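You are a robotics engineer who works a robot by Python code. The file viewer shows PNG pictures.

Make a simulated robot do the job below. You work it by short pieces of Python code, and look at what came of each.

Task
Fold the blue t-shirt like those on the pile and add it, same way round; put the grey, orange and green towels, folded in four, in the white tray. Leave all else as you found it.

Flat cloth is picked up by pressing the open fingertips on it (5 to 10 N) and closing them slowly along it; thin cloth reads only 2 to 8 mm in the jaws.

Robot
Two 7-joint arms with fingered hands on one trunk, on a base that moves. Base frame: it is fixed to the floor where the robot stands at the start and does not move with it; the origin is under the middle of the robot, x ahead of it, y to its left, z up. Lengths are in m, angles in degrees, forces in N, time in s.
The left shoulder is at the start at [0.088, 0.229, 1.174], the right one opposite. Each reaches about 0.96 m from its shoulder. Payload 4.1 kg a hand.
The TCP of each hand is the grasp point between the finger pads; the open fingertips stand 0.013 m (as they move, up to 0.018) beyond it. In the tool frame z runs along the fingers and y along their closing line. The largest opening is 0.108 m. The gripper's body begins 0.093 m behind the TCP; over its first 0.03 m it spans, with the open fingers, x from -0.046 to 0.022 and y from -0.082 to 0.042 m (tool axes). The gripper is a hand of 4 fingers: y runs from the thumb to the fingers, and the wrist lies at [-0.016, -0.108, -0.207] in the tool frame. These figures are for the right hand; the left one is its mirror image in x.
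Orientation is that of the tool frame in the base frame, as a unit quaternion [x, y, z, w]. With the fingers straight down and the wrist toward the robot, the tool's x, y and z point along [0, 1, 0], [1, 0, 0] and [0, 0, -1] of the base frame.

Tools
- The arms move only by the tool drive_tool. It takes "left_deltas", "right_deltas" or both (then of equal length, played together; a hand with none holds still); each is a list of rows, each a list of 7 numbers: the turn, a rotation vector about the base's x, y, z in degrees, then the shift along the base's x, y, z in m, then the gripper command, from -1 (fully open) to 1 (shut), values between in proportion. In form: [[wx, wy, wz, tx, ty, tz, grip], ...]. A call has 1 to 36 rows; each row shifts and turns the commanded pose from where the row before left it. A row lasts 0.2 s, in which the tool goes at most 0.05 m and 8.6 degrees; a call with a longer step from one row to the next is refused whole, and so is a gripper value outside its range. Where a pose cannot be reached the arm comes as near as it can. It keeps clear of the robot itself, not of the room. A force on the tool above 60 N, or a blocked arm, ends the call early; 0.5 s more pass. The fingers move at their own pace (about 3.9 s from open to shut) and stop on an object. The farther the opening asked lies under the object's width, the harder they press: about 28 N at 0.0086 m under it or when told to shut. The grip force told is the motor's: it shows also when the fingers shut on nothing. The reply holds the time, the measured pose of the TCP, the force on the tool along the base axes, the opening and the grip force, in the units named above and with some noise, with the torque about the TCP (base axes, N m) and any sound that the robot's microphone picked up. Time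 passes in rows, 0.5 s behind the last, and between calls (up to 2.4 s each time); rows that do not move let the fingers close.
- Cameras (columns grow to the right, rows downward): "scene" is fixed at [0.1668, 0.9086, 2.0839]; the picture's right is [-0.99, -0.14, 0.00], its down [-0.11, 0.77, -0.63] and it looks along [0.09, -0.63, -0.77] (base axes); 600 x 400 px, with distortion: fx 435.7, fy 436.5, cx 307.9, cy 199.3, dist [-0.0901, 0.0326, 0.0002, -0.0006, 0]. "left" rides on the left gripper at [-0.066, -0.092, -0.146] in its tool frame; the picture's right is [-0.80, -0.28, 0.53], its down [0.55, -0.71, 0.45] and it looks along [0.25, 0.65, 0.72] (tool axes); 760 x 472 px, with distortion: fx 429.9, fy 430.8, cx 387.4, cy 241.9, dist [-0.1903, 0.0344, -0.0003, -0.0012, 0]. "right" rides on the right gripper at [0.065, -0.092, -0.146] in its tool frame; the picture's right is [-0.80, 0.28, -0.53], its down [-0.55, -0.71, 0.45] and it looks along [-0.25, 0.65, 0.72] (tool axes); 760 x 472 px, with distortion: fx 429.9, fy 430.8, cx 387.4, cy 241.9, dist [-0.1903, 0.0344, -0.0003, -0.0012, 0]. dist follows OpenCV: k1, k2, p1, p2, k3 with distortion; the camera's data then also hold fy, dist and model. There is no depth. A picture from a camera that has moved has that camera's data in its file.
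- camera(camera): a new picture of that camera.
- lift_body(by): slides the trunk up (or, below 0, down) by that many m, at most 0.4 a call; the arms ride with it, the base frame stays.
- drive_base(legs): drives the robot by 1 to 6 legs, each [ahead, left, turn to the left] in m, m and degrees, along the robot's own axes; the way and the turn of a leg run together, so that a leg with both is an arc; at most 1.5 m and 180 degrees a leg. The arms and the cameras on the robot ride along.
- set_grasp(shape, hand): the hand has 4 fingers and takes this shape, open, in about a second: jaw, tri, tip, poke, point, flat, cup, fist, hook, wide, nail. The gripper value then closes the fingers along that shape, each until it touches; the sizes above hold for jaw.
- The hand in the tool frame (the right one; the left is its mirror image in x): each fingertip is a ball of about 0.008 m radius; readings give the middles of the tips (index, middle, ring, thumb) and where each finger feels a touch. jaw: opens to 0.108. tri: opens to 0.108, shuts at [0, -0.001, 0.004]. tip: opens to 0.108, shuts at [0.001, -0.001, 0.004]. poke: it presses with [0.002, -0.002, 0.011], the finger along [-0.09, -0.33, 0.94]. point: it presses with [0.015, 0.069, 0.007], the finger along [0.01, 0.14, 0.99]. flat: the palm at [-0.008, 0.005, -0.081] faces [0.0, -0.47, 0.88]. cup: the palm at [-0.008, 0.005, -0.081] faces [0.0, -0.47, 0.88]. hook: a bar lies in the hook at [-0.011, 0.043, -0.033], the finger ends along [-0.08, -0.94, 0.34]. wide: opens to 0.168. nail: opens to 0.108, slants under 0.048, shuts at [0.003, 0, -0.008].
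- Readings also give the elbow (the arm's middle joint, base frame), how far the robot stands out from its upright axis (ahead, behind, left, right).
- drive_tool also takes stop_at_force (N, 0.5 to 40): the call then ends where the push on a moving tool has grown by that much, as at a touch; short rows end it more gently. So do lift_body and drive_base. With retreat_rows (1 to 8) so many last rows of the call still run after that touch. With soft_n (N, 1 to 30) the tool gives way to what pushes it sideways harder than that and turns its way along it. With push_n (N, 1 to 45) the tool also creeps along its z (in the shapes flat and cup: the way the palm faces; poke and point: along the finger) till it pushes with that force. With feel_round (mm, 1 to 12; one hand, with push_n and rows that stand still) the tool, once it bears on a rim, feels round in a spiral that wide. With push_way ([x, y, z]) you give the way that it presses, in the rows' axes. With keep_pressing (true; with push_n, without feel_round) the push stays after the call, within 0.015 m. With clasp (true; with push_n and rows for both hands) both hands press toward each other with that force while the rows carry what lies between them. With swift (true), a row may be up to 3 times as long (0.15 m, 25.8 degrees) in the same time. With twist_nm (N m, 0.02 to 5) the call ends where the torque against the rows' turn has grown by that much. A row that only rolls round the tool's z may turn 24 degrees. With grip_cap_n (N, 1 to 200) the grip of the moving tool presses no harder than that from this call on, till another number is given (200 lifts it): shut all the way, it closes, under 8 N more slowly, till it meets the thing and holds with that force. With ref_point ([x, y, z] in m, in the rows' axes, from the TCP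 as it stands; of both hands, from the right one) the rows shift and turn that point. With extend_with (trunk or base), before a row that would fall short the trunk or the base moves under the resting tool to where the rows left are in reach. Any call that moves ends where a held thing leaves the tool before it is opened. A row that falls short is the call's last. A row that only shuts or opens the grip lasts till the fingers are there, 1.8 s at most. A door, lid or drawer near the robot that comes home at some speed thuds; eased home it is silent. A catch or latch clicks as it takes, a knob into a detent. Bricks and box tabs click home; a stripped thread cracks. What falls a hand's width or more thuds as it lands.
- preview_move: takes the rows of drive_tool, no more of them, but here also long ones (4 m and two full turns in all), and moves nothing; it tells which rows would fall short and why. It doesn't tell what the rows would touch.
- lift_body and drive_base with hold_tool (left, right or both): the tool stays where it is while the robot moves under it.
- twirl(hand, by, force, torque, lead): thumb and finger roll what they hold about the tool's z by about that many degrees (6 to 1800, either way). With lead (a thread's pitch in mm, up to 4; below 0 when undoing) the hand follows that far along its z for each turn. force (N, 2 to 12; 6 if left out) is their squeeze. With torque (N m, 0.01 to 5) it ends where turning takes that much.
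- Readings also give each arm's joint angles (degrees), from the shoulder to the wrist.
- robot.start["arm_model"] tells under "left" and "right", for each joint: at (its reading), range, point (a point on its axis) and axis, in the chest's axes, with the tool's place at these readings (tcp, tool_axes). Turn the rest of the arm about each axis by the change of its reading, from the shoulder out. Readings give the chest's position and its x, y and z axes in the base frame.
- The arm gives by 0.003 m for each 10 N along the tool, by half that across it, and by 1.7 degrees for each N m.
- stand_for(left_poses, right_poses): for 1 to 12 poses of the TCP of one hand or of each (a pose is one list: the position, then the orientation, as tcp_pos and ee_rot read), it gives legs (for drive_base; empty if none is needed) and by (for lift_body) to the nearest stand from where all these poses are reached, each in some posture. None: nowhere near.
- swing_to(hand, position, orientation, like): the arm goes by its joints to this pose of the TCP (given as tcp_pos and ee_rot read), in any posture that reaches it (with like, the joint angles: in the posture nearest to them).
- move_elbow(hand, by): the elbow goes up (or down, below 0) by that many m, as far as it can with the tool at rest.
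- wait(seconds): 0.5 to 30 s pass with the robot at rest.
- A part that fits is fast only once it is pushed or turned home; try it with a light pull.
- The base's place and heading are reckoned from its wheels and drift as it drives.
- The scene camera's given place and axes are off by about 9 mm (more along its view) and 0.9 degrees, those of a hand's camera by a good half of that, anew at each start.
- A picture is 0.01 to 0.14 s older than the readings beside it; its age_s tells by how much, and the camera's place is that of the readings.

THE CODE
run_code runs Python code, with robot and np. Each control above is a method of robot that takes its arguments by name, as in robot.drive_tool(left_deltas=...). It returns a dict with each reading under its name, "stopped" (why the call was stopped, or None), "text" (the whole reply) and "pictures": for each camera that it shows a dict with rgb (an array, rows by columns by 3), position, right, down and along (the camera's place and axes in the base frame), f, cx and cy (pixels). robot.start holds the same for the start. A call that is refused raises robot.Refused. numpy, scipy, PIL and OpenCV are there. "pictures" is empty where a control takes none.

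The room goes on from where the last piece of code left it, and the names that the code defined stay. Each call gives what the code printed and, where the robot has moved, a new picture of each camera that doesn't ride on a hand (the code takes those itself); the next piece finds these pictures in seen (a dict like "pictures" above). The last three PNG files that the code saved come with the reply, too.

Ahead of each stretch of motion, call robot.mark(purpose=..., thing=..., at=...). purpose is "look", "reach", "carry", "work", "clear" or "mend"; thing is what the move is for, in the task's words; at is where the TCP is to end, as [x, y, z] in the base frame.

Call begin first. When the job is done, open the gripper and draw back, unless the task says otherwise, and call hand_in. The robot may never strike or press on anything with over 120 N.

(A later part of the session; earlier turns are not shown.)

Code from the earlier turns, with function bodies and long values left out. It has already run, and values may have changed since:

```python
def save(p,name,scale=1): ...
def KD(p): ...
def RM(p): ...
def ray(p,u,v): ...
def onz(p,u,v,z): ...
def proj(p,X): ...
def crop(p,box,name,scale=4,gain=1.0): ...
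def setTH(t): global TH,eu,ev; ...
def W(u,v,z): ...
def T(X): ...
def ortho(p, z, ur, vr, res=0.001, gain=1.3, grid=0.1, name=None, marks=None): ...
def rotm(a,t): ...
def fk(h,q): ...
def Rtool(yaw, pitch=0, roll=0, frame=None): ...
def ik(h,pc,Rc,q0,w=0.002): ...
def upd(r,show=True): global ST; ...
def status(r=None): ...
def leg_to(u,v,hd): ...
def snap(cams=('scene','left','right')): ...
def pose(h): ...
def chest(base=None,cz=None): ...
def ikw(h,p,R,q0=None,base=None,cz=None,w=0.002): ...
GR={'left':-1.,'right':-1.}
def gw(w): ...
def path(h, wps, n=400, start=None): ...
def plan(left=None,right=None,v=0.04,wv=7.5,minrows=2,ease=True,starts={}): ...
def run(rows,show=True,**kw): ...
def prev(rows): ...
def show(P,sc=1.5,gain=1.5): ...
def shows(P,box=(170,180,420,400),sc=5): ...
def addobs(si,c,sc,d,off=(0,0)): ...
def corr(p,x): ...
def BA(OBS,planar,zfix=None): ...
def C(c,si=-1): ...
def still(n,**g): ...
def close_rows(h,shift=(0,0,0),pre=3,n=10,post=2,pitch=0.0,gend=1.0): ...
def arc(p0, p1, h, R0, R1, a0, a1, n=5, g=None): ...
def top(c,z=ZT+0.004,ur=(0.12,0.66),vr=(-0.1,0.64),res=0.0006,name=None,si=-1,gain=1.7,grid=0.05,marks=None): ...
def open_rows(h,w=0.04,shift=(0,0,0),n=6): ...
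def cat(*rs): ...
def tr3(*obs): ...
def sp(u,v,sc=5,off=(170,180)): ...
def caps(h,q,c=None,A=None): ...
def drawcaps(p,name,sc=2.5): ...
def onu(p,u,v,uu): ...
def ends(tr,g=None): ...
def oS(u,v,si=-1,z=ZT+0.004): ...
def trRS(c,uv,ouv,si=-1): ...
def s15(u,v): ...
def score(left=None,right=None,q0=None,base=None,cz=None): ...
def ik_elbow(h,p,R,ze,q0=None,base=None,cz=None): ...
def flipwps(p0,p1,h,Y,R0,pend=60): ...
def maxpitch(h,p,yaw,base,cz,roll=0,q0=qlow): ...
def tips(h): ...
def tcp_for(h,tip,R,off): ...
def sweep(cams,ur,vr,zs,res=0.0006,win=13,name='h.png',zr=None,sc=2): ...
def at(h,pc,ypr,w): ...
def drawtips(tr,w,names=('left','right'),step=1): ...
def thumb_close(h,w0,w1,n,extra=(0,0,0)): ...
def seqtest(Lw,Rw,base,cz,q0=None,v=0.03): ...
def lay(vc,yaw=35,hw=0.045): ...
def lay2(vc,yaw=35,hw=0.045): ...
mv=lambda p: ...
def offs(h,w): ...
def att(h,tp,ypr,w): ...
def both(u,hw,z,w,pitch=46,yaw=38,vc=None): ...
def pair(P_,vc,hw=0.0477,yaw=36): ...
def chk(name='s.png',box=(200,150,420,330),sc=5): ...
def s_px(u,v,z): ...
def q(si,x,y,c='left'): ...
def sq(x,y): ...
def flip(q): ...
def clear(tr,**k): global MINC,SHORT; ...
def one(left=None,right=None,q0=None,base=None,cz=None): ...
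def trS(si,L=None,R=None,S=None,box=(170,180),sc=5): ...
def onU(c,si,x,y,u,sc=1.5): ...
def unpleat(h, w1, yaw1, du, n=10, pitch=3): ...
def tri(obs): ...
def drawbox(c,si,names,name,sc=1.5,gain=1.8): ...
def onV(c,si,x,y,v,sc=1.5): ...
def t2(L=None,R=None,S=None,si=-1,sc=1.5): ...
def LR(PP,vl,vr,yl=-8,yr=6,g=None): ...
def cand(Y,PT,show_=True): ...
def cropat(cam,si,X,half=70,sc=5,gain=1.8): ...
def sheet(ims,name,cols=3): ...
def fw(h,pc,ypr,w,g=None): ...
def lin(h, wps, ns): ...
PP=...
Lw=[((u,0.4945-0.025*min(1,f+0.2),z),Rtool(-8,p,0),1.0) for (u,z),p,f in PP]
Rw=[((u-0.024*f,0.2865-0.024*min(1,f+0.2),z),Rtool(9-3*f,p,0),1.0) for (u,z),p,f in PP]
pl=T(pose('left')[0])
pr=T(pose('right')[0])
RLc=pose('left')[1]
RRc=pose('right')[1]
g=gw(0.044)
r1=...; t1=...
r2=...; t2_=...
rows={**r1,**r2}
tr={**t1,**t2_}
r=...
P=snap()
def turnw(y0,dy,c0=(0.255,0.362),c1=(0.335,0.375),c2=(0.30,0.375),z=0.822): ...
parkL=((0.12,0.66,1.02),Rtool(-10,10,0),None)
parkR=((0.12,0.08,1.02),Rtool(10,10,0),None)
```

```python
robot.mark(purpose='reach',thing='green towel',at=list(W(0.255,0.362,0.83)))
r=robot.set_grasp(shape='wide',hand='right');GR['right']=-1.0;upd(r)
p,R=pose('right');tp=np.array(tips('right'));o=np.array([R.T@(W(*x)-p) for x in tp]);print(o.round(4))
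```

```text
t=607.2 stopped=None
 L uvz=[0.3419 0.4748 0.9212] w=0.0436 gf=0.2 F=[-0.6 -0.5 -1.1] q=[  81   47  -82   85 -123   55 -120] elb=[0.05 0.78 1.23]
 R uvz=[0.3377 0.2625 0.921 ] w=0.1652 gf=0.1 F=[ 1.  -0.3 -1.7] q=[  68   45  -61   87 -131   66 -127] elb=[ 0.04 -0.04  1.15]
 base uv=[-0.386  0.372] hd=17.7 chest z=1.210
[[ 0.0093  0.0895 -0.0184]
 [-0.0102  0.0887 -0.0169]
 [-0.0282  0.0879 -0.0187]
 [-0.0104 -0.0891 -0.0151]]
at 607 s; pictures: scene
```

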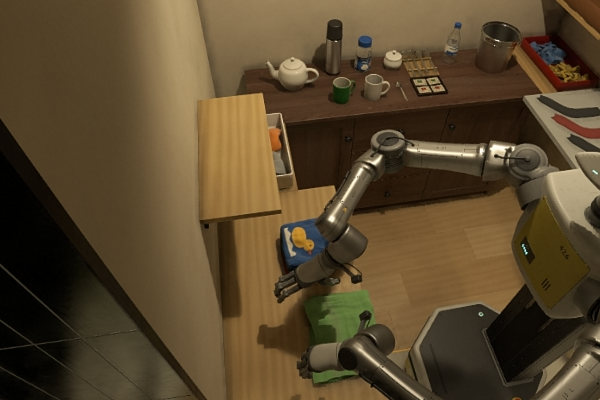

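```python
def ctr(c,yaw,z,pit=-1.0):
    R=Rtool(yaw,pit,0);return (np.array([c[0],c[1],z])+0.01*T(R[:,0])*[1,1,0],R,-1.0)
Y0=-68
Rw=[ctr((0.31,0.29),-20,0.92),ctr((0.262,0.355),-62,0.875),ctr((0.253,0.362),Y0,0.818)]
Lw=[((0.27,0.55,0.96),Rtool(-12,6,0),gw(0.055)),((0.19,0.61,0.97),Rtool(-18,12,0),gw(0.068)),((0.17,0.62,0.965),Rtool(-20,15,0),gw(0.068))]
rows,tr=plan(left=Lw,right=Rw,v=0.03,wv=6.5)
qs=clear(tr);r=prev(rows)
TW=[ctr((0.283,0.365),Y0+9,0.818),ctr((0.312,0.368),Y0+30,0.818),ctr((0.322,0.37),Y0+52,0.818),ctr((0.315,0.37),Y0+75,0.818),ctr((0.30,0.37),Y0+94,0.818)]
rows2,tr2=plan(right=TW,starts=ends(tr,-1.0),v=0.009,wv=4)
clear({**tr2,'left':(np.repeat(tr['left'][0][-1:],len(tr2['right'][0]),0),np.repeat(tr['left'][1][-1:],len(tr2['right'][0]),0))},q0=qs)
r2=prev(cat(rows,rows2))
```

```text
n 16 short {} {('right', 'table'): ((0.055), 'palm', 15)} {'left': array([  70.,   85.,  -79.,  128., -140.,   40., -113.]), 'right': array([  67.,   12.,  -61.,   63., -147.,  111.,  -58.])}
15 rows; every row is in reach
left fingertips at the last pose, as now bent (base frame): [[0.003, 0.631, 0.969], [0.005, 0.65, 0.969], [0.005, 0.667, 0.972], [-0.053, 0.645, 0.955]]
right fingertips at the last pose, as now bent (base frame): [[0.204, 0.364, 0.836], [0.188, 0.352, 0.834], [0.174, 0.342, 0.836], [0.075, 0.49, 0.834]]
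n 28 short {} {('right', 'table'): ((0.055), 'palm', 27)} {'right': array([  66.,   32.,  -70.,   78., -129.,   53., -140.]), 'left': array([  70.,   85.,  -79.,  128., -140.,   40., -113.])}
42 rows; every row is in reach
left fingertips at the last pose, as now bent (base frame): [[0.003, 0.631, 0.969], [0.005, 0.65, 0.969], [0.005, 0.667, 0.972], [-0.054, 0.645, 0.954]]
right fingertips at the last pose, as now bent (base frame): [[0.226, 0.519, 0.836], [0.239, 0.505, 0.834], [0.25, 0.491, 0.836], [0.11, 0.382, 0.834]]
at 607 s; pictures: scene
```

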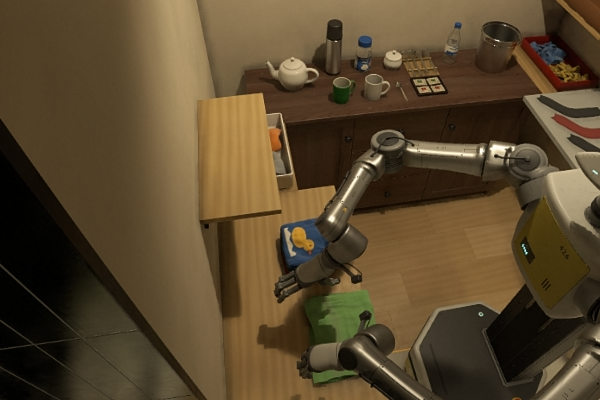

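```python
Y0=-65
Rw=[ctr((0.31,0.29),-20,0.92),ctr((0.262,0.355),-60,0.875),ctr((0.253,0.362),Y0,0.816)]
rows,tr=plan(left=Lw,right=Rw,v=0.03,wv=6.5)
qs=clear(tr);r=prev(rows)
robot.mark(purpose='reach',thing='green towel',at=list(W(*Rw[-1][0])))
if 'every row' in r['text'] and MINC>0.02:
    r=run(rows);print(tips('right'))
P=snap();show(P)
s=top('scene',0.826,(0.05,0.47),(0.15,0.58),0.0005,'s.png',-1,1.5,0.05,marks=tips('right'))
```

```text
n 15 short {} {('right', 'table'): ((0.053), 'palm', 14)} {'left': array([  70.,   85.,  -79.,  128., -140.,   40., -113.]), 'right': array([  67.,   12.,  -62.,   65., -147.,  110.,  -60.])}
14 rows; every row is in reach
left fingertips at the last pose, as now bent (base frame): [[0.003, 0.631, 0.969], [0.005, 0.65, 0.969], [0.005, 0.667, 0.972], [-0.054, 0.645, 0.955]]
right fingertips at the last pose, as now bent (base frame): [[0.206, 0.368, 0.834], [0.192, 0.355, 0.832], [0.178, 0.344, 0.834], [0.071, 0.487, 0.832]]
t=611.0 stopped=None
 L uvz=[0.17   0.6211 0.9647] w=0.0677 gf=0.1 F=[-1.3  0.  -0.9] q=[  70   86  -78  128 -140   40 -113] elb=[-0.13  0.95  1.28]
 R uvz=[0.2617 0.3664 0.8163] w=0.1667 gf=0.0 F=[0.5 2.1 0.4] q=[  77   15  -81   63 -126  100  -51] elb=[0.08 0.16 1.14]
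 base uv=[-0.386  0.372] hd=17.7 chest z=1.210
[array([0.3082, 0.2879, 0.8348]), array([0.2915, 0.2791, 0.8343]), array([0.2757, 0.2708, 0.8381]), array([0.2139, 0.4431, 0.8332])]
snap 160
at 611 s; pictures: scene, l.png, r.png, s.png
```

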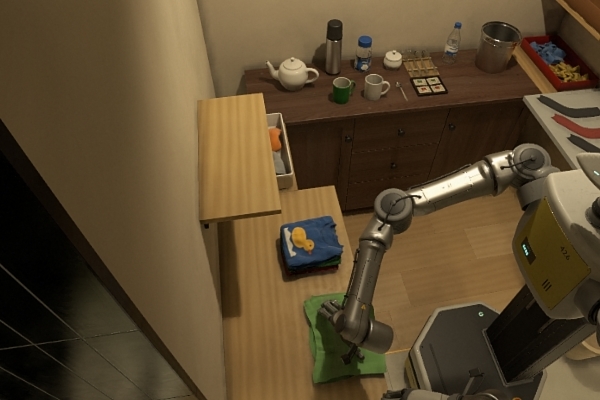

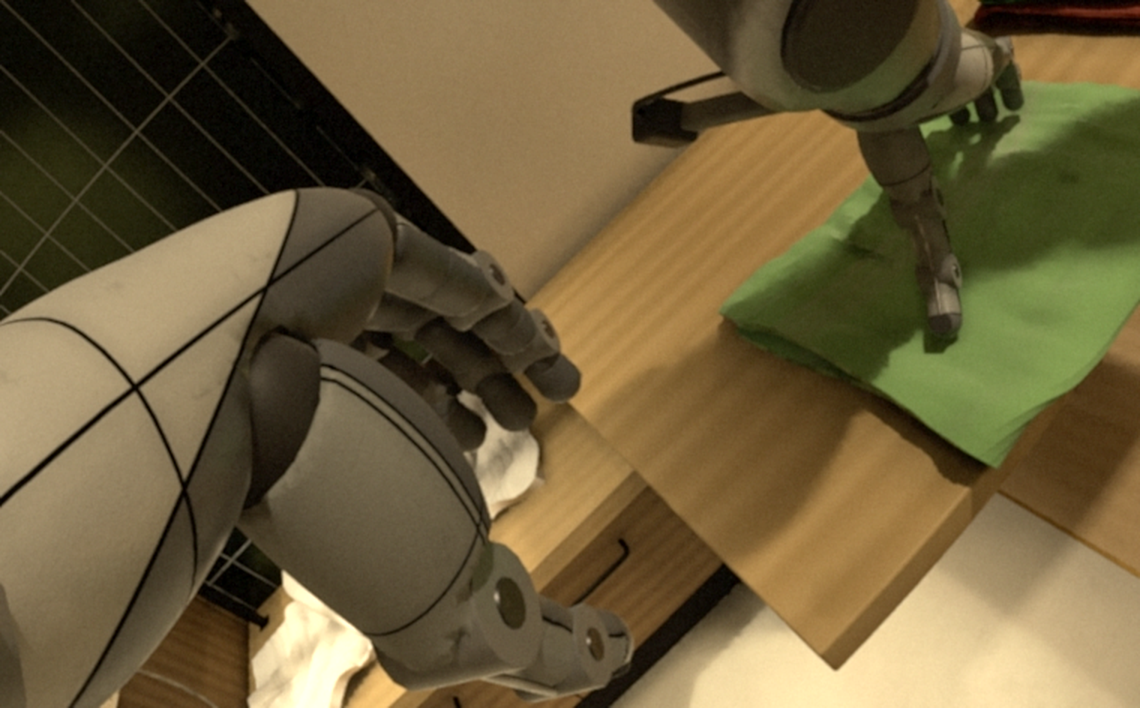

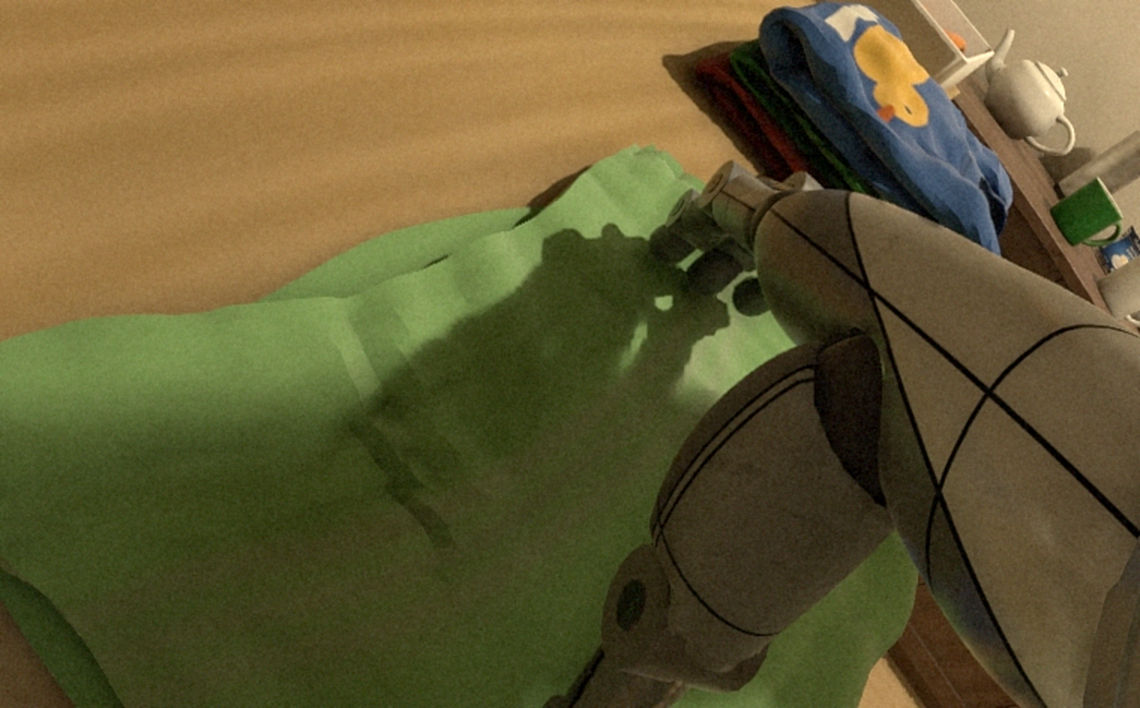

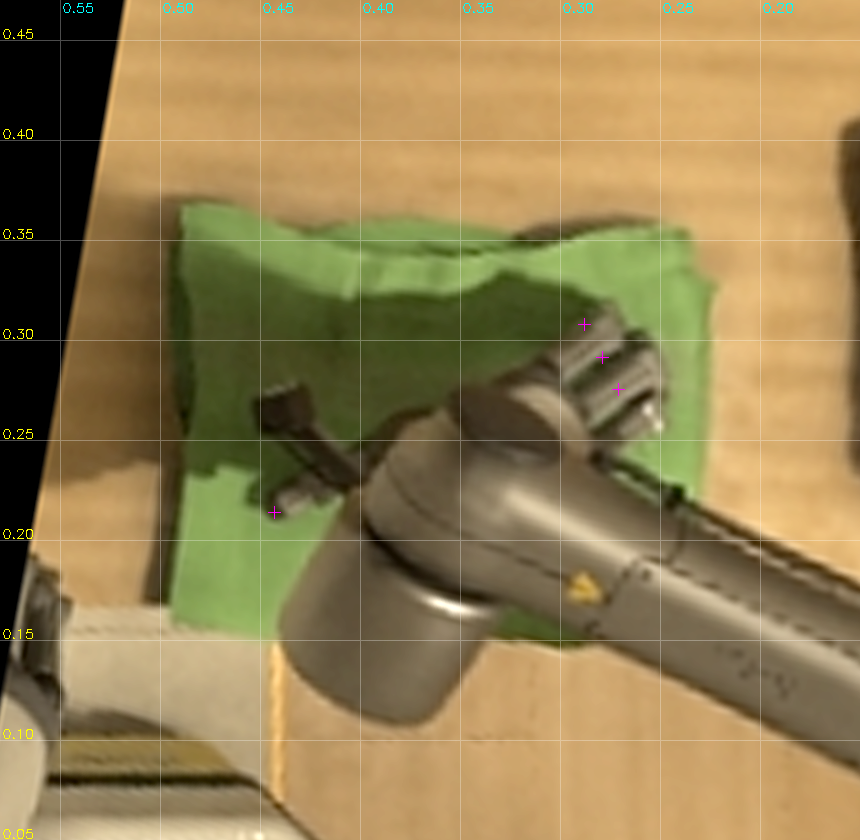

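```python
z0=T(pose('right')[0])[2]
TW=[ctr((0.283,0.365),Y0+9,z0),ctr((0.312,0.368),Y0+30,z0),ctr((0.322,0.37),Y0+52,z0),ctr((0.315,0.37),Y0+75,z0),ctr((0.30,0.37),Y0+93,z0)]
rows2,tr2=plan(right=TW,v=0.009,wv=4)
rows=cat(still(6,right=-1.0),rows2)
clear(tr2);r=prev(rows)
robot.mark(purpose='work',thing='green towel',at=list(W(*TW[-1][0])))
if 'every row' in r['text'] and len(rows['right_deltas'])<=36:
    r=run(rows,push_n=6,push_way=[0,0,-1]);print(tips('right'))
P=snap();show(P)
s=top('scene',0.826,(0.08,0.50),(0.15,0.58),0.0005,'s.png',-1,1.5,0.05,marks=tips('right'))
```

```text
n 27 short {} {('right', 'table'): ((0.053), 'palm', 0)} {'right': array([  77.,   33.,  -89.,   76., -120.,   41., -133.])}
32 rows; every row is in reach
right fingertips at the last pose, as now bent (base frame): [[0.225, 0.522, 0.833], [0.238, 0.508, 0.833], [0.252, 0.497, 0.837], [0.112, 0.379, 0.834]]
t=617.8 stopped=None
 L uvz=[0.1697 0.621  0.965 ] w=0.0677 gf=0.1 F=[-1.4 -0.1 -0.9] q=[  70   86  -78  128 -140   40 -113] elb=[-0.13  0.95  1.28]
 R uvz=[0.2971 0.3787 0.8108] w=0.1670 gf=0.1 F=[2.6 1.2 5.3] q=[  78   33  -90   76 -121   41 -131] elb=[0.08 0.05 1.17]
 base uv=[-0.386  0.372] hd=17.7 chest z=1.210
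[array([0.3747, 0.4291, 0.8279]), array([0.3832, 0.4129, 0.8285]), array([0.3921, 0.397 , 0.832 ]), array([0.2217, 0.3275, 0.829 ])]
snap 161
at 618 s; pictures: scene, l.png, r.png, s.png
```

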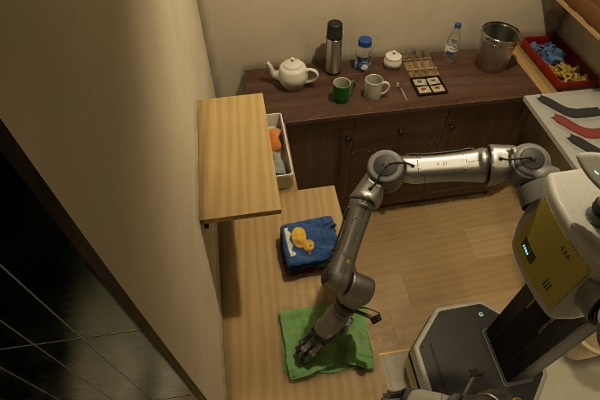

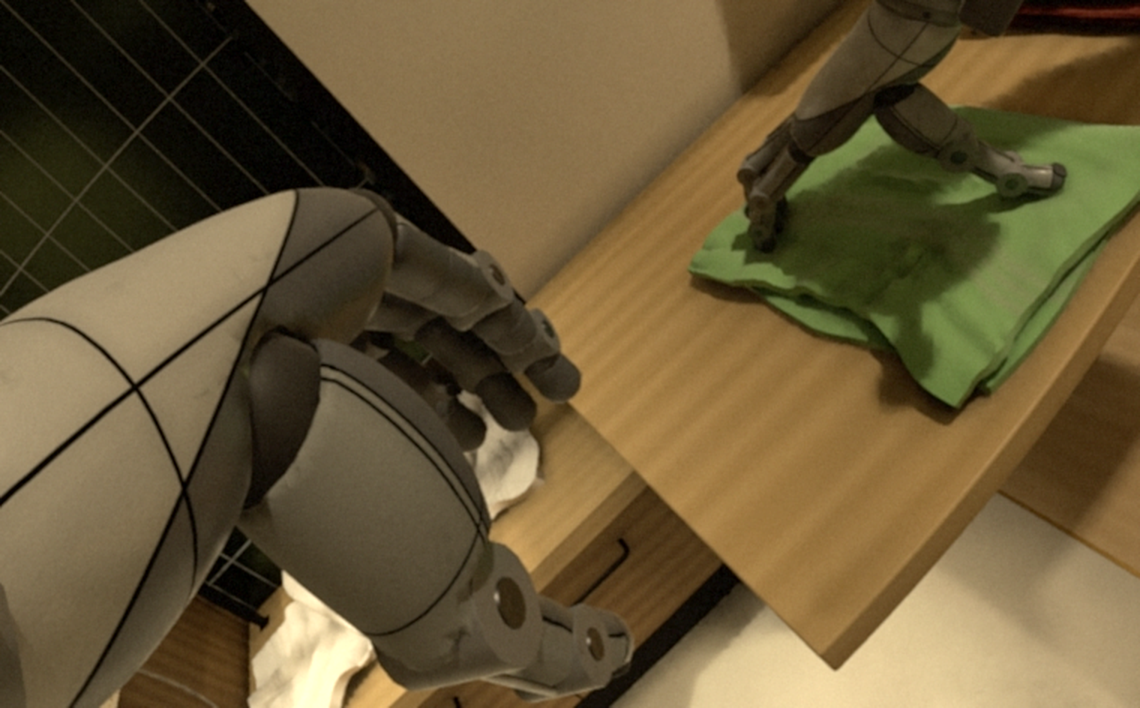

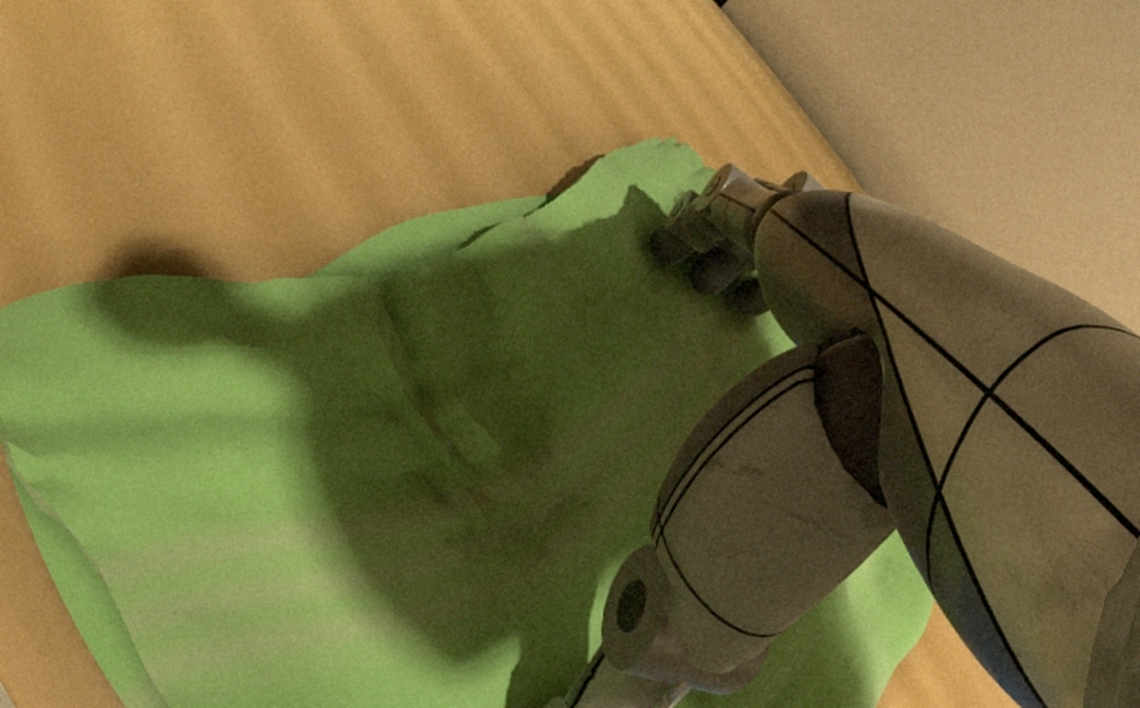

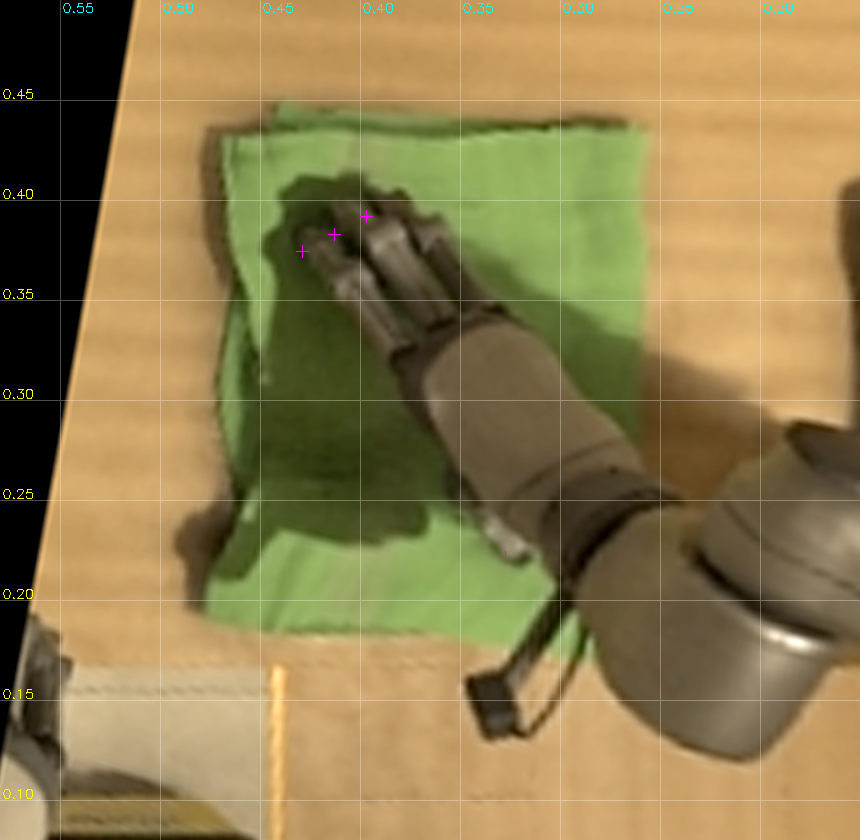

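```python
pr=T(pose('right')[0]);RRc=pose('right')[1]
rows,tr=lin('right',[(pr+[-0.012,0,0],RRc,-1.0),(pr+[-0.012,0,0.03],RRc,-1.0),(pr+[-0.04,-0.03,0.075],Rtool(29,8,0),-1.0)],[3,2,3])
clear(tr);r=prev(rows)
robot.mark(purpose='clear',thing='green towel',at=list(W(*(pr+[-0.04,-0.03,0.075]))))
if 'every row' in r['text']:
    r=run(rows);r=robot.set_grasp(shape='jaw',hand='right');GR['right']=-1.0;upd(r)
P=snap();show(P)
for ti in (29,32,35):
  for sp in (0.135,0.145):
    for pit in (35,42):
      pL,_=at('left',(0.17,0.285+sp,0.829),(-ti,pit,0),0.03);pR,_=at('right',(0.17,0.285,0.829),(ti,pit,0),0.03)
      print(ti,sp,pit,end=' ');one(left=(pL,(-ti,pit,0)),right=(pR,(ti,pit,0)))
```

```text
n 9 short {} {('right', 'table'): ((0.048), 'palm', 3)} {'right': array([  78.,   45.,  -85.,   99., -135.,   45., -118.])}
8 rows; every row is in reach
right fingertips at the last pose, as now bent (base frame): [[0.192, 0.48, 0.914], [0.206, 0.467, 0.914], [0.219, 0.454, 0.918], [0.083, 0.334, 0.887]]
t=620.3 stopped=None
 L uvz=[0.1699 0.6208 0.965 ] w=0.0677 gf=0.1 F=[-1.3 -1.5 -1.5] q=[  70   86  -78  128 -140   40 -113] elb=[-0.13  0.95  1.28]
 R uvz=[0.2551 0.3487 0.8824] w=0.1679 gf=0.1 F=[ 1.   0.4 -0.4] q=[  79   45  -86  100 -135   45 -116] elb=[ 0.06 -0.03  1.21]
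 base uv=[-0.386  0.372] hd=17.7 chest z=1.210
t=621.2 stopped=None
 L uvz=[0.1699 0.621  0.9649] w=0.0677 gf=0.1 F=[-1.3 -1.4 -1.7] q=[  70   86  -78  128 -140   40 -113] elb=[-0.13  0.95  1.28]
 R uvz=[0.255  0.3479 0.8824] w=0.1080 gf=0.1 F=[1.  1.  0.4] q=[  79   46  -86  100 -135   45 -116] elb=[ 0.06 -0.03  1.21]
 base uv=[-0.386  0.372] hd=17.7 chest z=1.210
snap 162
29 0.135 35 n 1 short {} {('left', 'table'): ((0.056), 'palm', 0), ('right', 'table'): ((0.056), 'palm', 0)} {'left': array([   3.,   27.,  -24.,  118., -163.,   36., -170.]), 'right': array([   5.,   37.,  -26.,  119., -163.,   32., -160.])}
29 0.135 42 n 1 short {} {('left', 'table'): ((0.051), 'palm', 0), ('right', 'table'): ((0.052), 'palm', 0)} {'left': array([   1.,   27.,  -25.,  115., -163.,   24., -171.]), 'right': array([   0.,   34.,  -24.,  116., -163.,   21., -165.])}
29 0.145 35 n 1 short {} {('left', 'table'): ((0.056), 'palm', 0), ('right', 'table'): ((0.056), 'palm', 0)} {'left': array([   4.,   29.,  -25.,  119., -163.,   35., -167.]), 'right': array([   5.,   37.,  -26.,  119., -163.,   32., -160.])}
29 0.145 42 n 1 short {} {('left', 'table'): ((0.052), 'palm', 0), ('right', 'table'): ((0.052), 'palm', 0)} {'left': array([   0.,   28.,  -24.,  116., -163.,   24., -171.]), 'right': array([   0.,   34.,  -24.,  116., -163.,   21., -165.])}
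32 0.135 35 n 1 short {} {('left', 'table'): ((0.055), 'palm', 0), ('right', 'table'): ((0.055), 'palm', 0)} {'left': array([   8.,   33.,  -29.,  118., -163.,   34., -163.]), 'right': array([   9.,   43.,  -31.,  119., -163.,   30., -155.])}
32 0.135 42 n 1 short {} {('left', 'table'): ((0.05), 'palm', 0), ('right', 'table'): ((0.05), 'palm', 0)} {'left': array([   3.,   31.,  -27.,  115., -163.,   22., -168.]), 'right': array([   4.,   39.,  -28.,  116., -163.,   19., -161.])}
32 0.145 35 n 1 short {} {('left', 'table'): ((0.055), 'palm', 0), ('right', 'table'): ((0.055), 'palm', 0)} {'left': array([   8.,   36.,  -30.,  118., -163.,   33., -161.]), 'right': array([   9.,   43.,  -31.,  119., -163.,   30., -155.])}
32 0.145 42 n 1 short {} {('left', 'table'): ((0.05), 'palm', 0), ('right', 'table'): ((0.05), 'palm', 0)} {'left': array([   3.,   33.,  -28.,  115., -163.,   22., -166.]), 'right': array([   4.,   39.,  -28.,  116., -163.,   19., -161.])}
35 0.135 35 n 1 short {} {('left', 'table'): ((0.054), 'palm', 0), ('right', 'table'): ((0.054), 'palm', 0)} {'left': array([  12.,   39.,  -34.,  117., -163.,   31., -157.]), 'right': array([  13.,   47.,  -36.,  118., -163.,   26., -150.])}
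35 0.135 42 n 1 short {} {('left', 'table'): ((0.049), 'palm', 0), ('right', 'table'): ((0.049), 'palm', 0)} {'left': array([   7.,   36.,  -31.,  114., -163.,   20., -163.]), 'right': array([   7.,   43.,  -31.,  115., -163.,   16., -157.])}
35 0.145 35 n 1 short {} {('left', 'table'): ((0.054), 'palm', 0), ('right', 'table'): ((0.054), 'palm', 0)} {'left': array([  12.,   41.,  -34.,  118., -163.,   30., -155.]), 'right': array([  13.,   47.,  -36.,  118., -163.,   26., -150.])}
35 0.145 42 n 1 short {} {('left', 'table'): ((0.049), 'palm', 0), ('right', 'table'): ((0.049), 'palm', 0)} {'left': array([   7.,   38.,  -31.,  114., -163.,   19., -161.]), 'right': array([   7.,   43.,  -31.,  115., -163.,   16., -157.])}
at 621 s; pictures: scene, l.png, r.png
```

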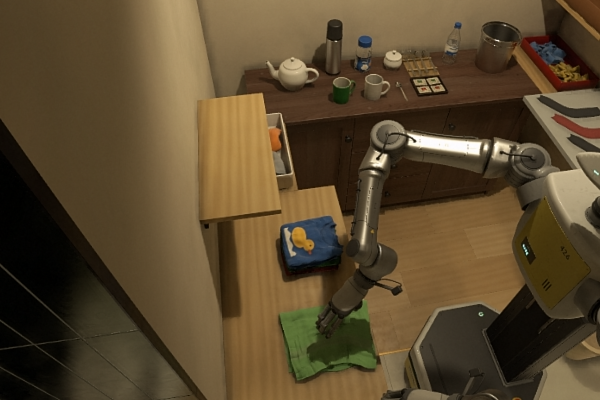

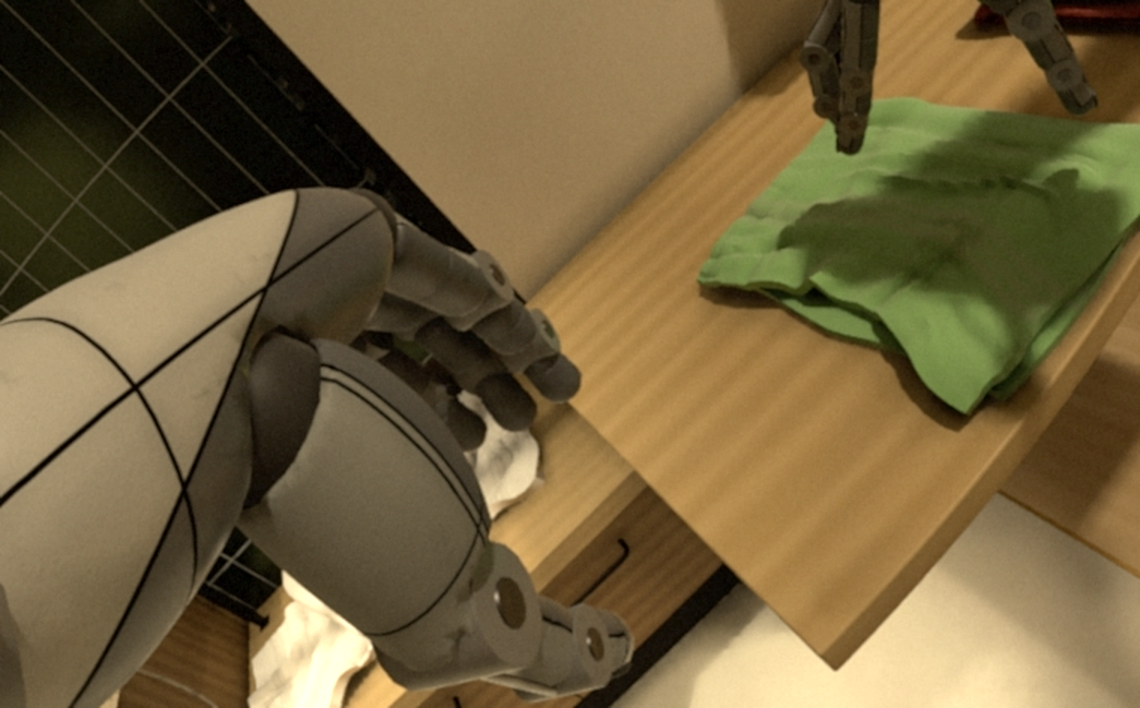

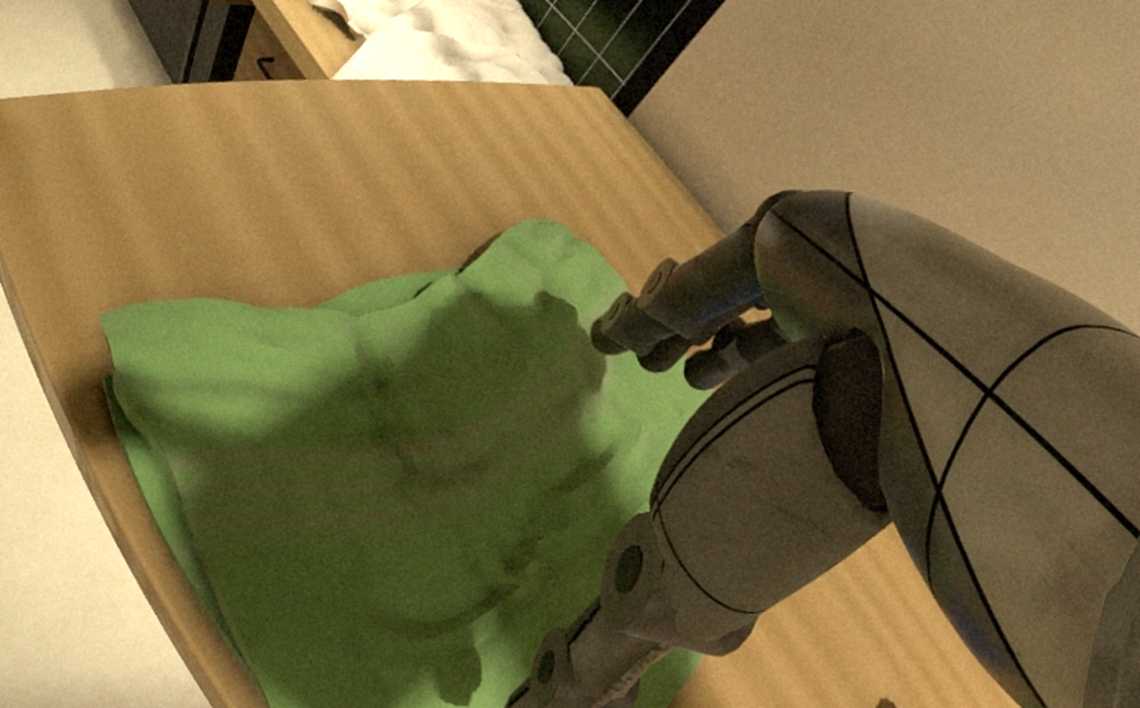

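```python
b=top('right',0.824,(0.13,0.47),(0.22,0.52),0.0004,'b.png',-1,1.9,0.02)
s=top('scene',0.824,(0.13,0.47),(0.22,0.52),0.0004,'s.png',-1,1.5,0.02)
for ti in (20,23,26):
    pit=35;sp=0.138
    pL,_=at('left',(0.17,0.285+sp,0.829),(-ti,pit,0),0.03);pR,_=at('right',(0.17,0.285,0.829),(ti,pit,0),0.03)
    print(ti,sp,pit,end=' ');one(left=(pL,(-ti,pit,0)),right=(pR,(ti,pit,0)))
    pit=2
    pL,_=at('left',(0.39,0.285+sp,0.85),(-ti,pit,0),0.03);pR,_=at('right',(0.39,0.285,0.85),(ti,pit,0),0.03)
    print(ti,sp,pit,end=' ');one(left=(pL,(-ti,pit,0)),right=(pR,(ti,pit,0)))
```

```text
20 0.138 35 n 1 short {'left': ((0.007), (6.0), 0), 'right': ((0.003), (3.0), 0)} {('left', 'table'): ((0.056), 'palm', 0), ('right', 'table'): ((0.057), 'palm', 0)} {'left': array([   0.,   22.,  -20.,  119., -163.,   39., -171.]), 'right': array([  -2.,   25.,  -17.,  120., -163.,   37., -171.])}
20 0.138 2 n 1 short {} {'arms': ((0.053), 'cam', 'cam', 0)} {'left': array([  74.,   37.,  -79.,   68., -118.,   43., -141.]), 'right': array([  75.,   41.,  -84.,   70., -114.,   39., -143.])}
23 0.138 35 n 1 short {'left': ((0.004), (3.8), 0)} {('left', 'table'): ((0.056), 'palm', 0), ('right', 'table'): ((0.057), 'palm', 0)} {'left': array([   1.,   23.,  -21.,  119., -163.,   38., -171.]), 'right': array([  -2.,   26.,  -19.,  120., -163.,   37., -171.])}
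23 0.138 2 n 1 short {} {} {'left': array([  74.,   37.,  -80.,   68., -115.,   41., -147.]), 'right': array([  74.,   42.,  -83.,   69., -111.,   38., -149.])}
26 0.138 35 n 1 short {'left': ((0.002), (1.6), 0)} {('left', 'table'): ((0.056), 'palm', 0), ('right', 'table'): ((0.056), 'palm', 0)} {'left': array([   2.,   25.,  -22.,  119., -163.,   37., -171.]), 'right': array([   1.,   31.,  -22.,  120., -163.,   35., -167.])}
26 0.138 2 n 1 short {} {} {'left': array([  72.,   37.,  -77.,   67., -112.,   41., -153.]), 'right': array([  73.,   42.,  -81.,   68., -108.,   37., -156.])}
at 621 s; pictures: b.png, s.png
```

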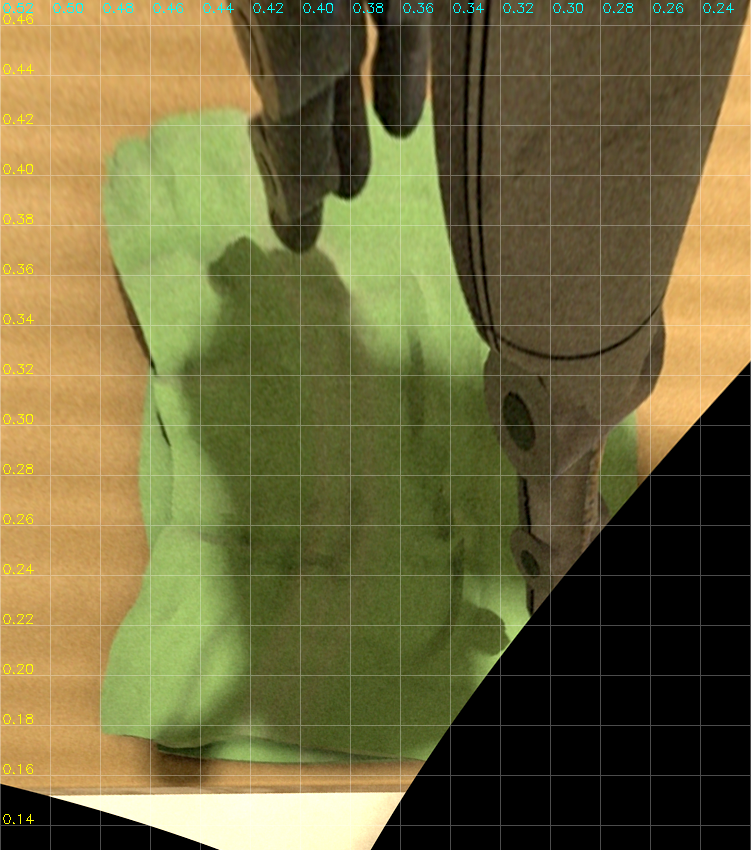

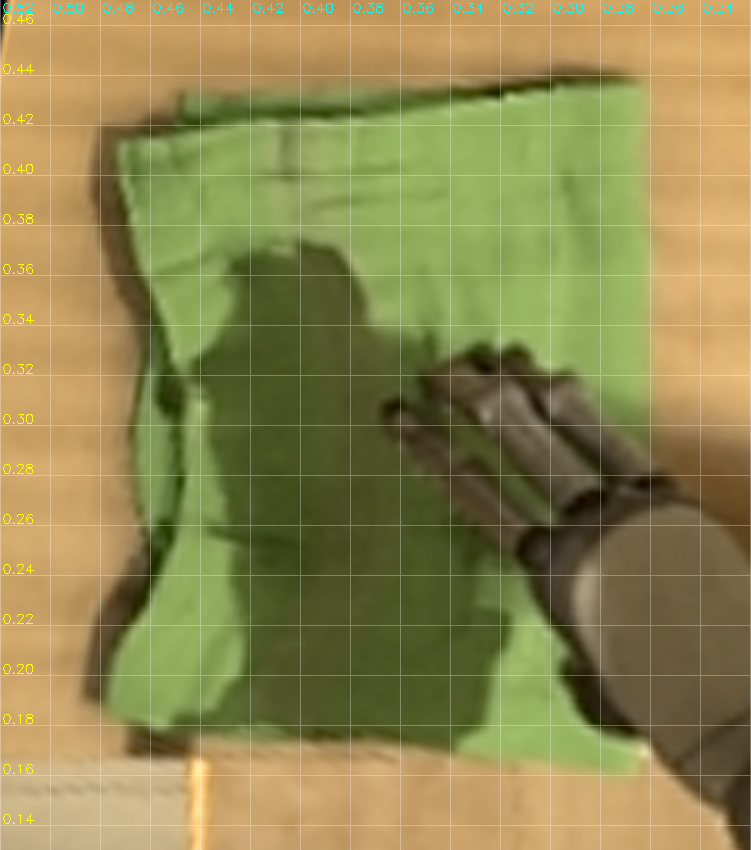

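```python
YL=(-33,39,0);YR=(33,39,0)
Lw=[fw('left',(0.20,0.52,0.945),(-31,24,0),0.072),fw('left',(0.203,0.43,0.895),(-33,35,0),0.074),fw('left',(0.204,0.423,0.838),YL,0.074)]
Rw=[fw('right',(0.235,0.315,0.91),(33,24,0),0.085),fw('right',(0.192,0.293,0.885),(33,35,0),0.066),fw('right',(0.190,0.292,0.838),YR,0.06)]
rows,tr=plan(left=Lw,right=Rw,v=0.022,wv=3.0)
qs=clear(tr);r=prev(rows)
for h,wp in(('left',Lw),('right',Rw)):
    p_,R_=tr[h];g=[GR[h]]+[x[6] for x in rows[h+'_deltas']]
    th=np.array([T(p_[i]+R_[i]@offs(h,0.054*(1-g[i]))[3]) for i in range(len(p_))]);print(h,th[::2,[0,2]].round(3).tolist())
```

```text
n 16 short {} {('left', 'table'): ((0.04), 'palm', 15), ('right', 'table'): ((0.047), 'palm', 15)} {'left': array([   9.,   36.,  -31.,  113., -163.,   24., -160.]), 'right': array([   8.,   42.,  -31.,  115., -163.,   22., -156.])}
15 rows; every row is in reach
left fingertips at the last pose, as now bent (base frame): [[0.063, 0.455, 0.836], [0.067, 0.474, 0.836], [0.07, 0.491, 0.84], [0.002, 0.485, 0.784]]
right fingertips at the last pose, as now bent (base frame): [[0.097, 0.356, 0.851], [0.113, 0.346, 0.855], [0.126, 0.333, 0.86], [0.049, 0.271, 0.777]]
left [[0.134, 0.952], [0.133, 0.945], [0.132, 0.931], [0.133, 0.914], [0.135, 0.893], [0.139, 0.869], [0.144, 0.833], [0.147, 0.792]]
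right [[0.205, 0.871], [0.193, 0.874], [0.175, 0.874], [0.162, 0.871], [0.15, 0.865], [0.14, 0.853], [0.138, 0.832], [0.141, 0.8]]
at 621 s; pictures: scene
```

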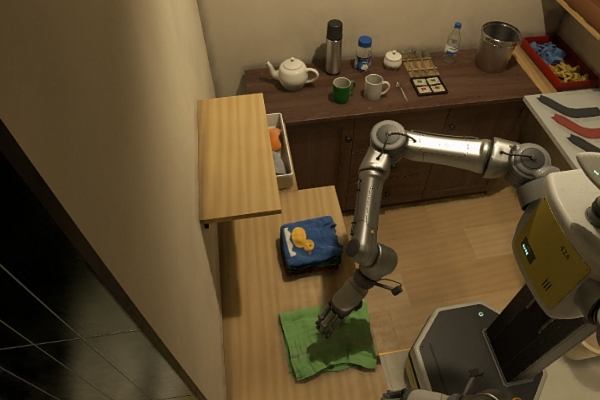

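```python
robot.mark(purpose='reach',thing='green towel',at=list(W(*Rw[-1][0])))
r=run(rows);print(tips('left'),tips('right'))
P=snap();show(P)
s=top('scene',0.824,(0.10,0.47),(0.20,0.54),0.0004,'s.png',-1,1.5,0.02,marks=tips('left')+tips('right'))
```

```text
t=625.4 stopped=None
 L uvz=[0.1722 0.442  0.8131] w=0.0742 gf=0.1 F=[-2.8 -1.  -2.6] q=[   9   37  -31  114 -164   25 -159] elb=[-0.22  0.82  0.9 ]
 R uvz=[0.164  0.2755 0.8173] w=0.0598 gf=0.0 F=[-1.2 -0.8  2.4] q=[   8   42  -31  116 -163   23 -156] elb=[-0.23 -0.11  0.92]
 base uv=[-0.386  0.372] hd=17.7 chest z=1.211
[array([0.1991, 0.4143, 0.8368]), array([0.2098, 0.4304, 0.8375]), array([0.2172, 0.4464, 0.8416]), array([0.148 , 0.4643, 0.7828])] [array([0.1862, 0.2996, 0.8372]), array([0.196 , 0.2848, 0.8377]), array([0.2043, 0.2691, 0.842 ]), array([0.1429, 0.2571, 0.7915])]
snap 163
at 625 s; pictures: scene, l.png, r.png, s.png
```

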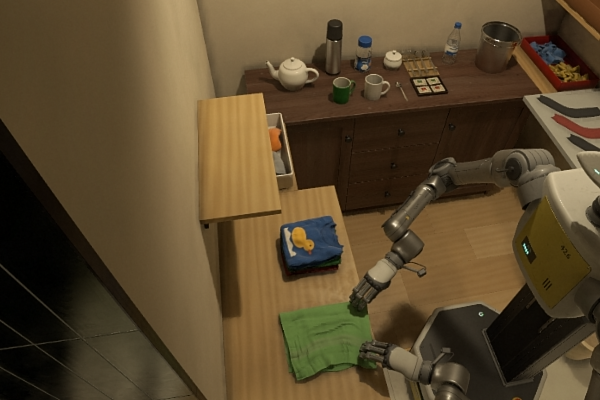

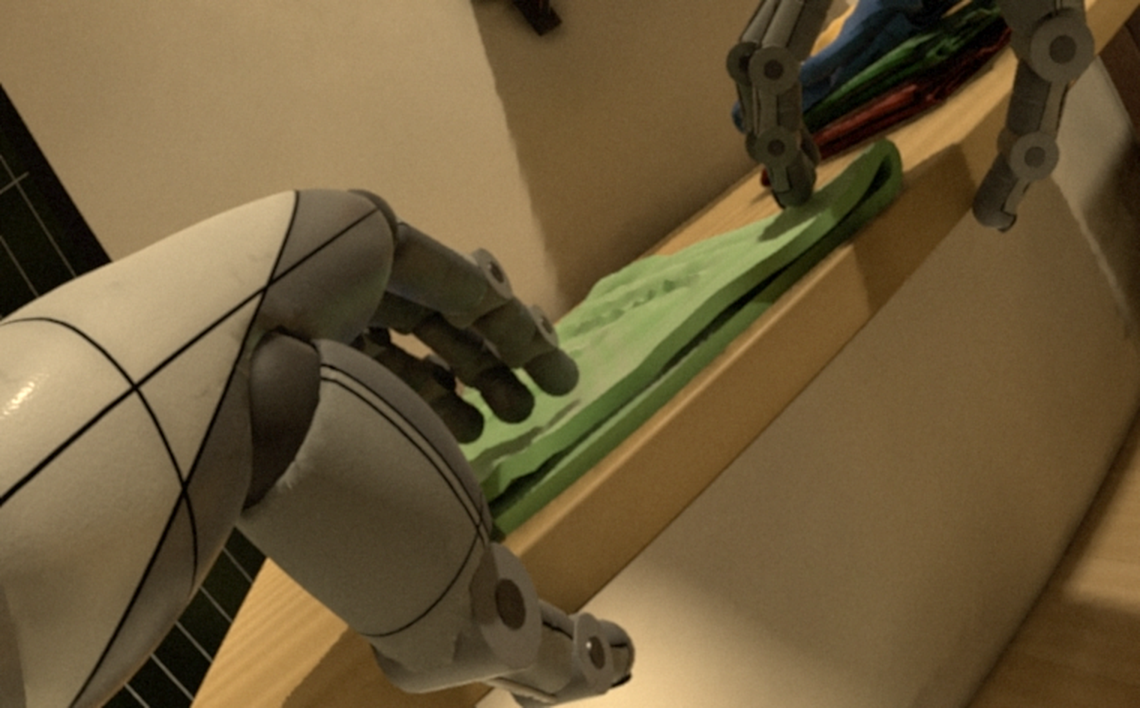

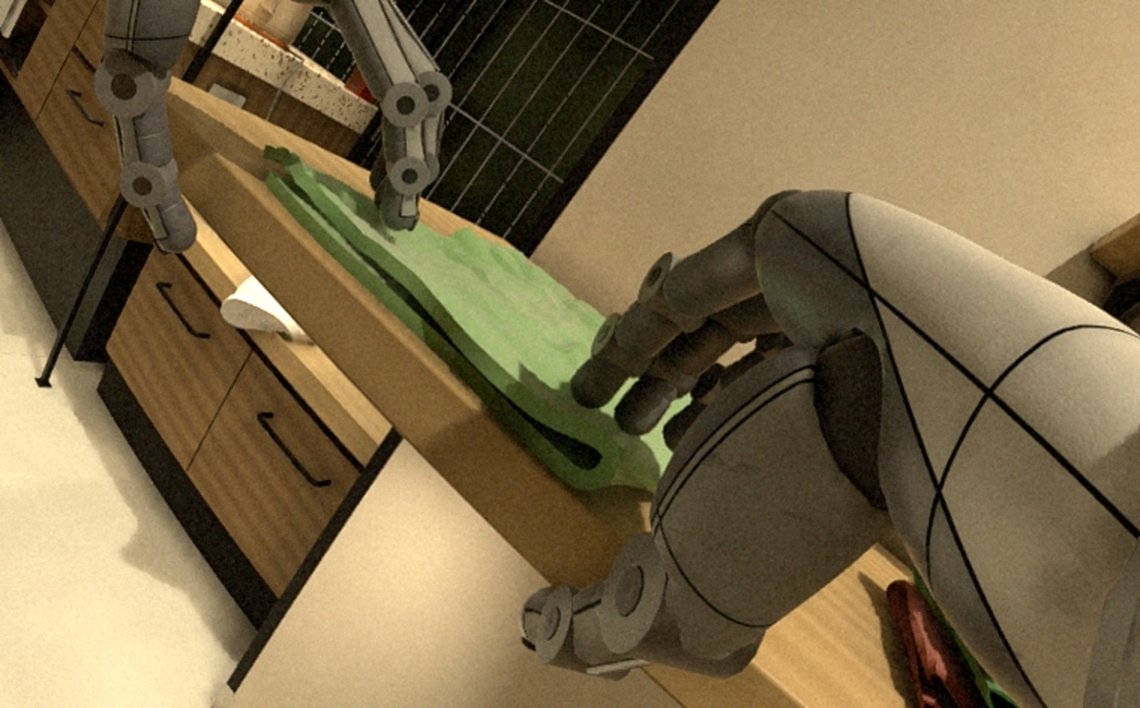

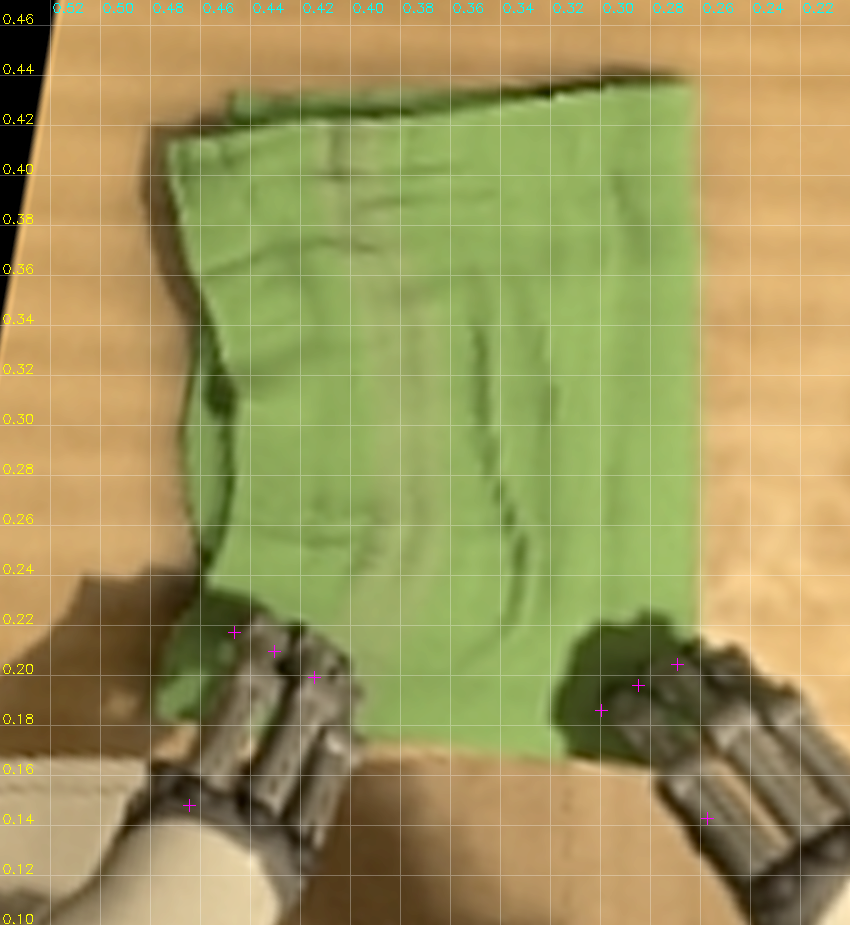

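```python
Lw=[fw('left',(0.2045,0.423,0.8265),YL,0.072),fw('left',(0.176,0.423,0.8265),YL,0.032)]
Rw=[fw('right',(0.191,0.293,0.8265),YR,0.058),fw('right',(0.174,0.293,0.8265),YR,0.032)]
r1,t1=lin('left',Lw,[4,8]);r2,t2_=lin('right',Rw,[4,8]);rows={**r1,**r2}
r=prev(rows)
robot.mark(purpose='reach',thing='green towel',at=list(W(*Rw[-1][0])))
if 'every row' in r['text']:
    r=run(rows);print(tips('left'),tips('right'))
P=snap();show(P)
```

```text
12 rows; every row is in reach
left fingertips at the last pose, as now bent (base frame): [[0.054, 0.442, 0.839], [0.059, 0.461, 0.841], [0.062, 0.479, 0.844], [-0.009, 0.474, 0.785]]
right fingertips at the last pose, as now bent (base frame): [[0.077, 0.345, 0.835], [0.092, 0.334, 0.836], [0.103, 0.322, 0.839], [0.049, 0.292, 0.788]]
t=628.3 stopped=None
 L uvz=[0.1596 0.4342 0.816 ] w=0.0344 gf=0.2 F=[-0.8 -0.5  1.2] q=[   7   35  -30  116 -165   26 -160] elb=[-0.23  0.82  0.9 ]
 R uvz=[0.1562 0.282  0.8161] w=0.0338 gf=0.1 F=[ 2.4 -0.8  2.3] q=[   7   41  -31  116 -165   23 -156] elb=[-0.24 -0.1   0.92]
 base uv=[-0.386  0.372] hd=17.7 chest z=1.211
[array([0.1738, 0.4148, 0.8283]), array([0.1845, 0.4293, 0.8287]), array([0.1895, 0.4463, 0.8321]), array([0.1457, 0.4454, 0.7978])] [array([0.1703, 0.301 , 0.8283]), array([0.1811, 0.2859, 0.8289]), array([0.1855, 0.2698, 0.8311]), array([0.1438, 0.2724, 0.8006])]
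snap 164
at 628 s; pictures: scene, l.png, r.png
```

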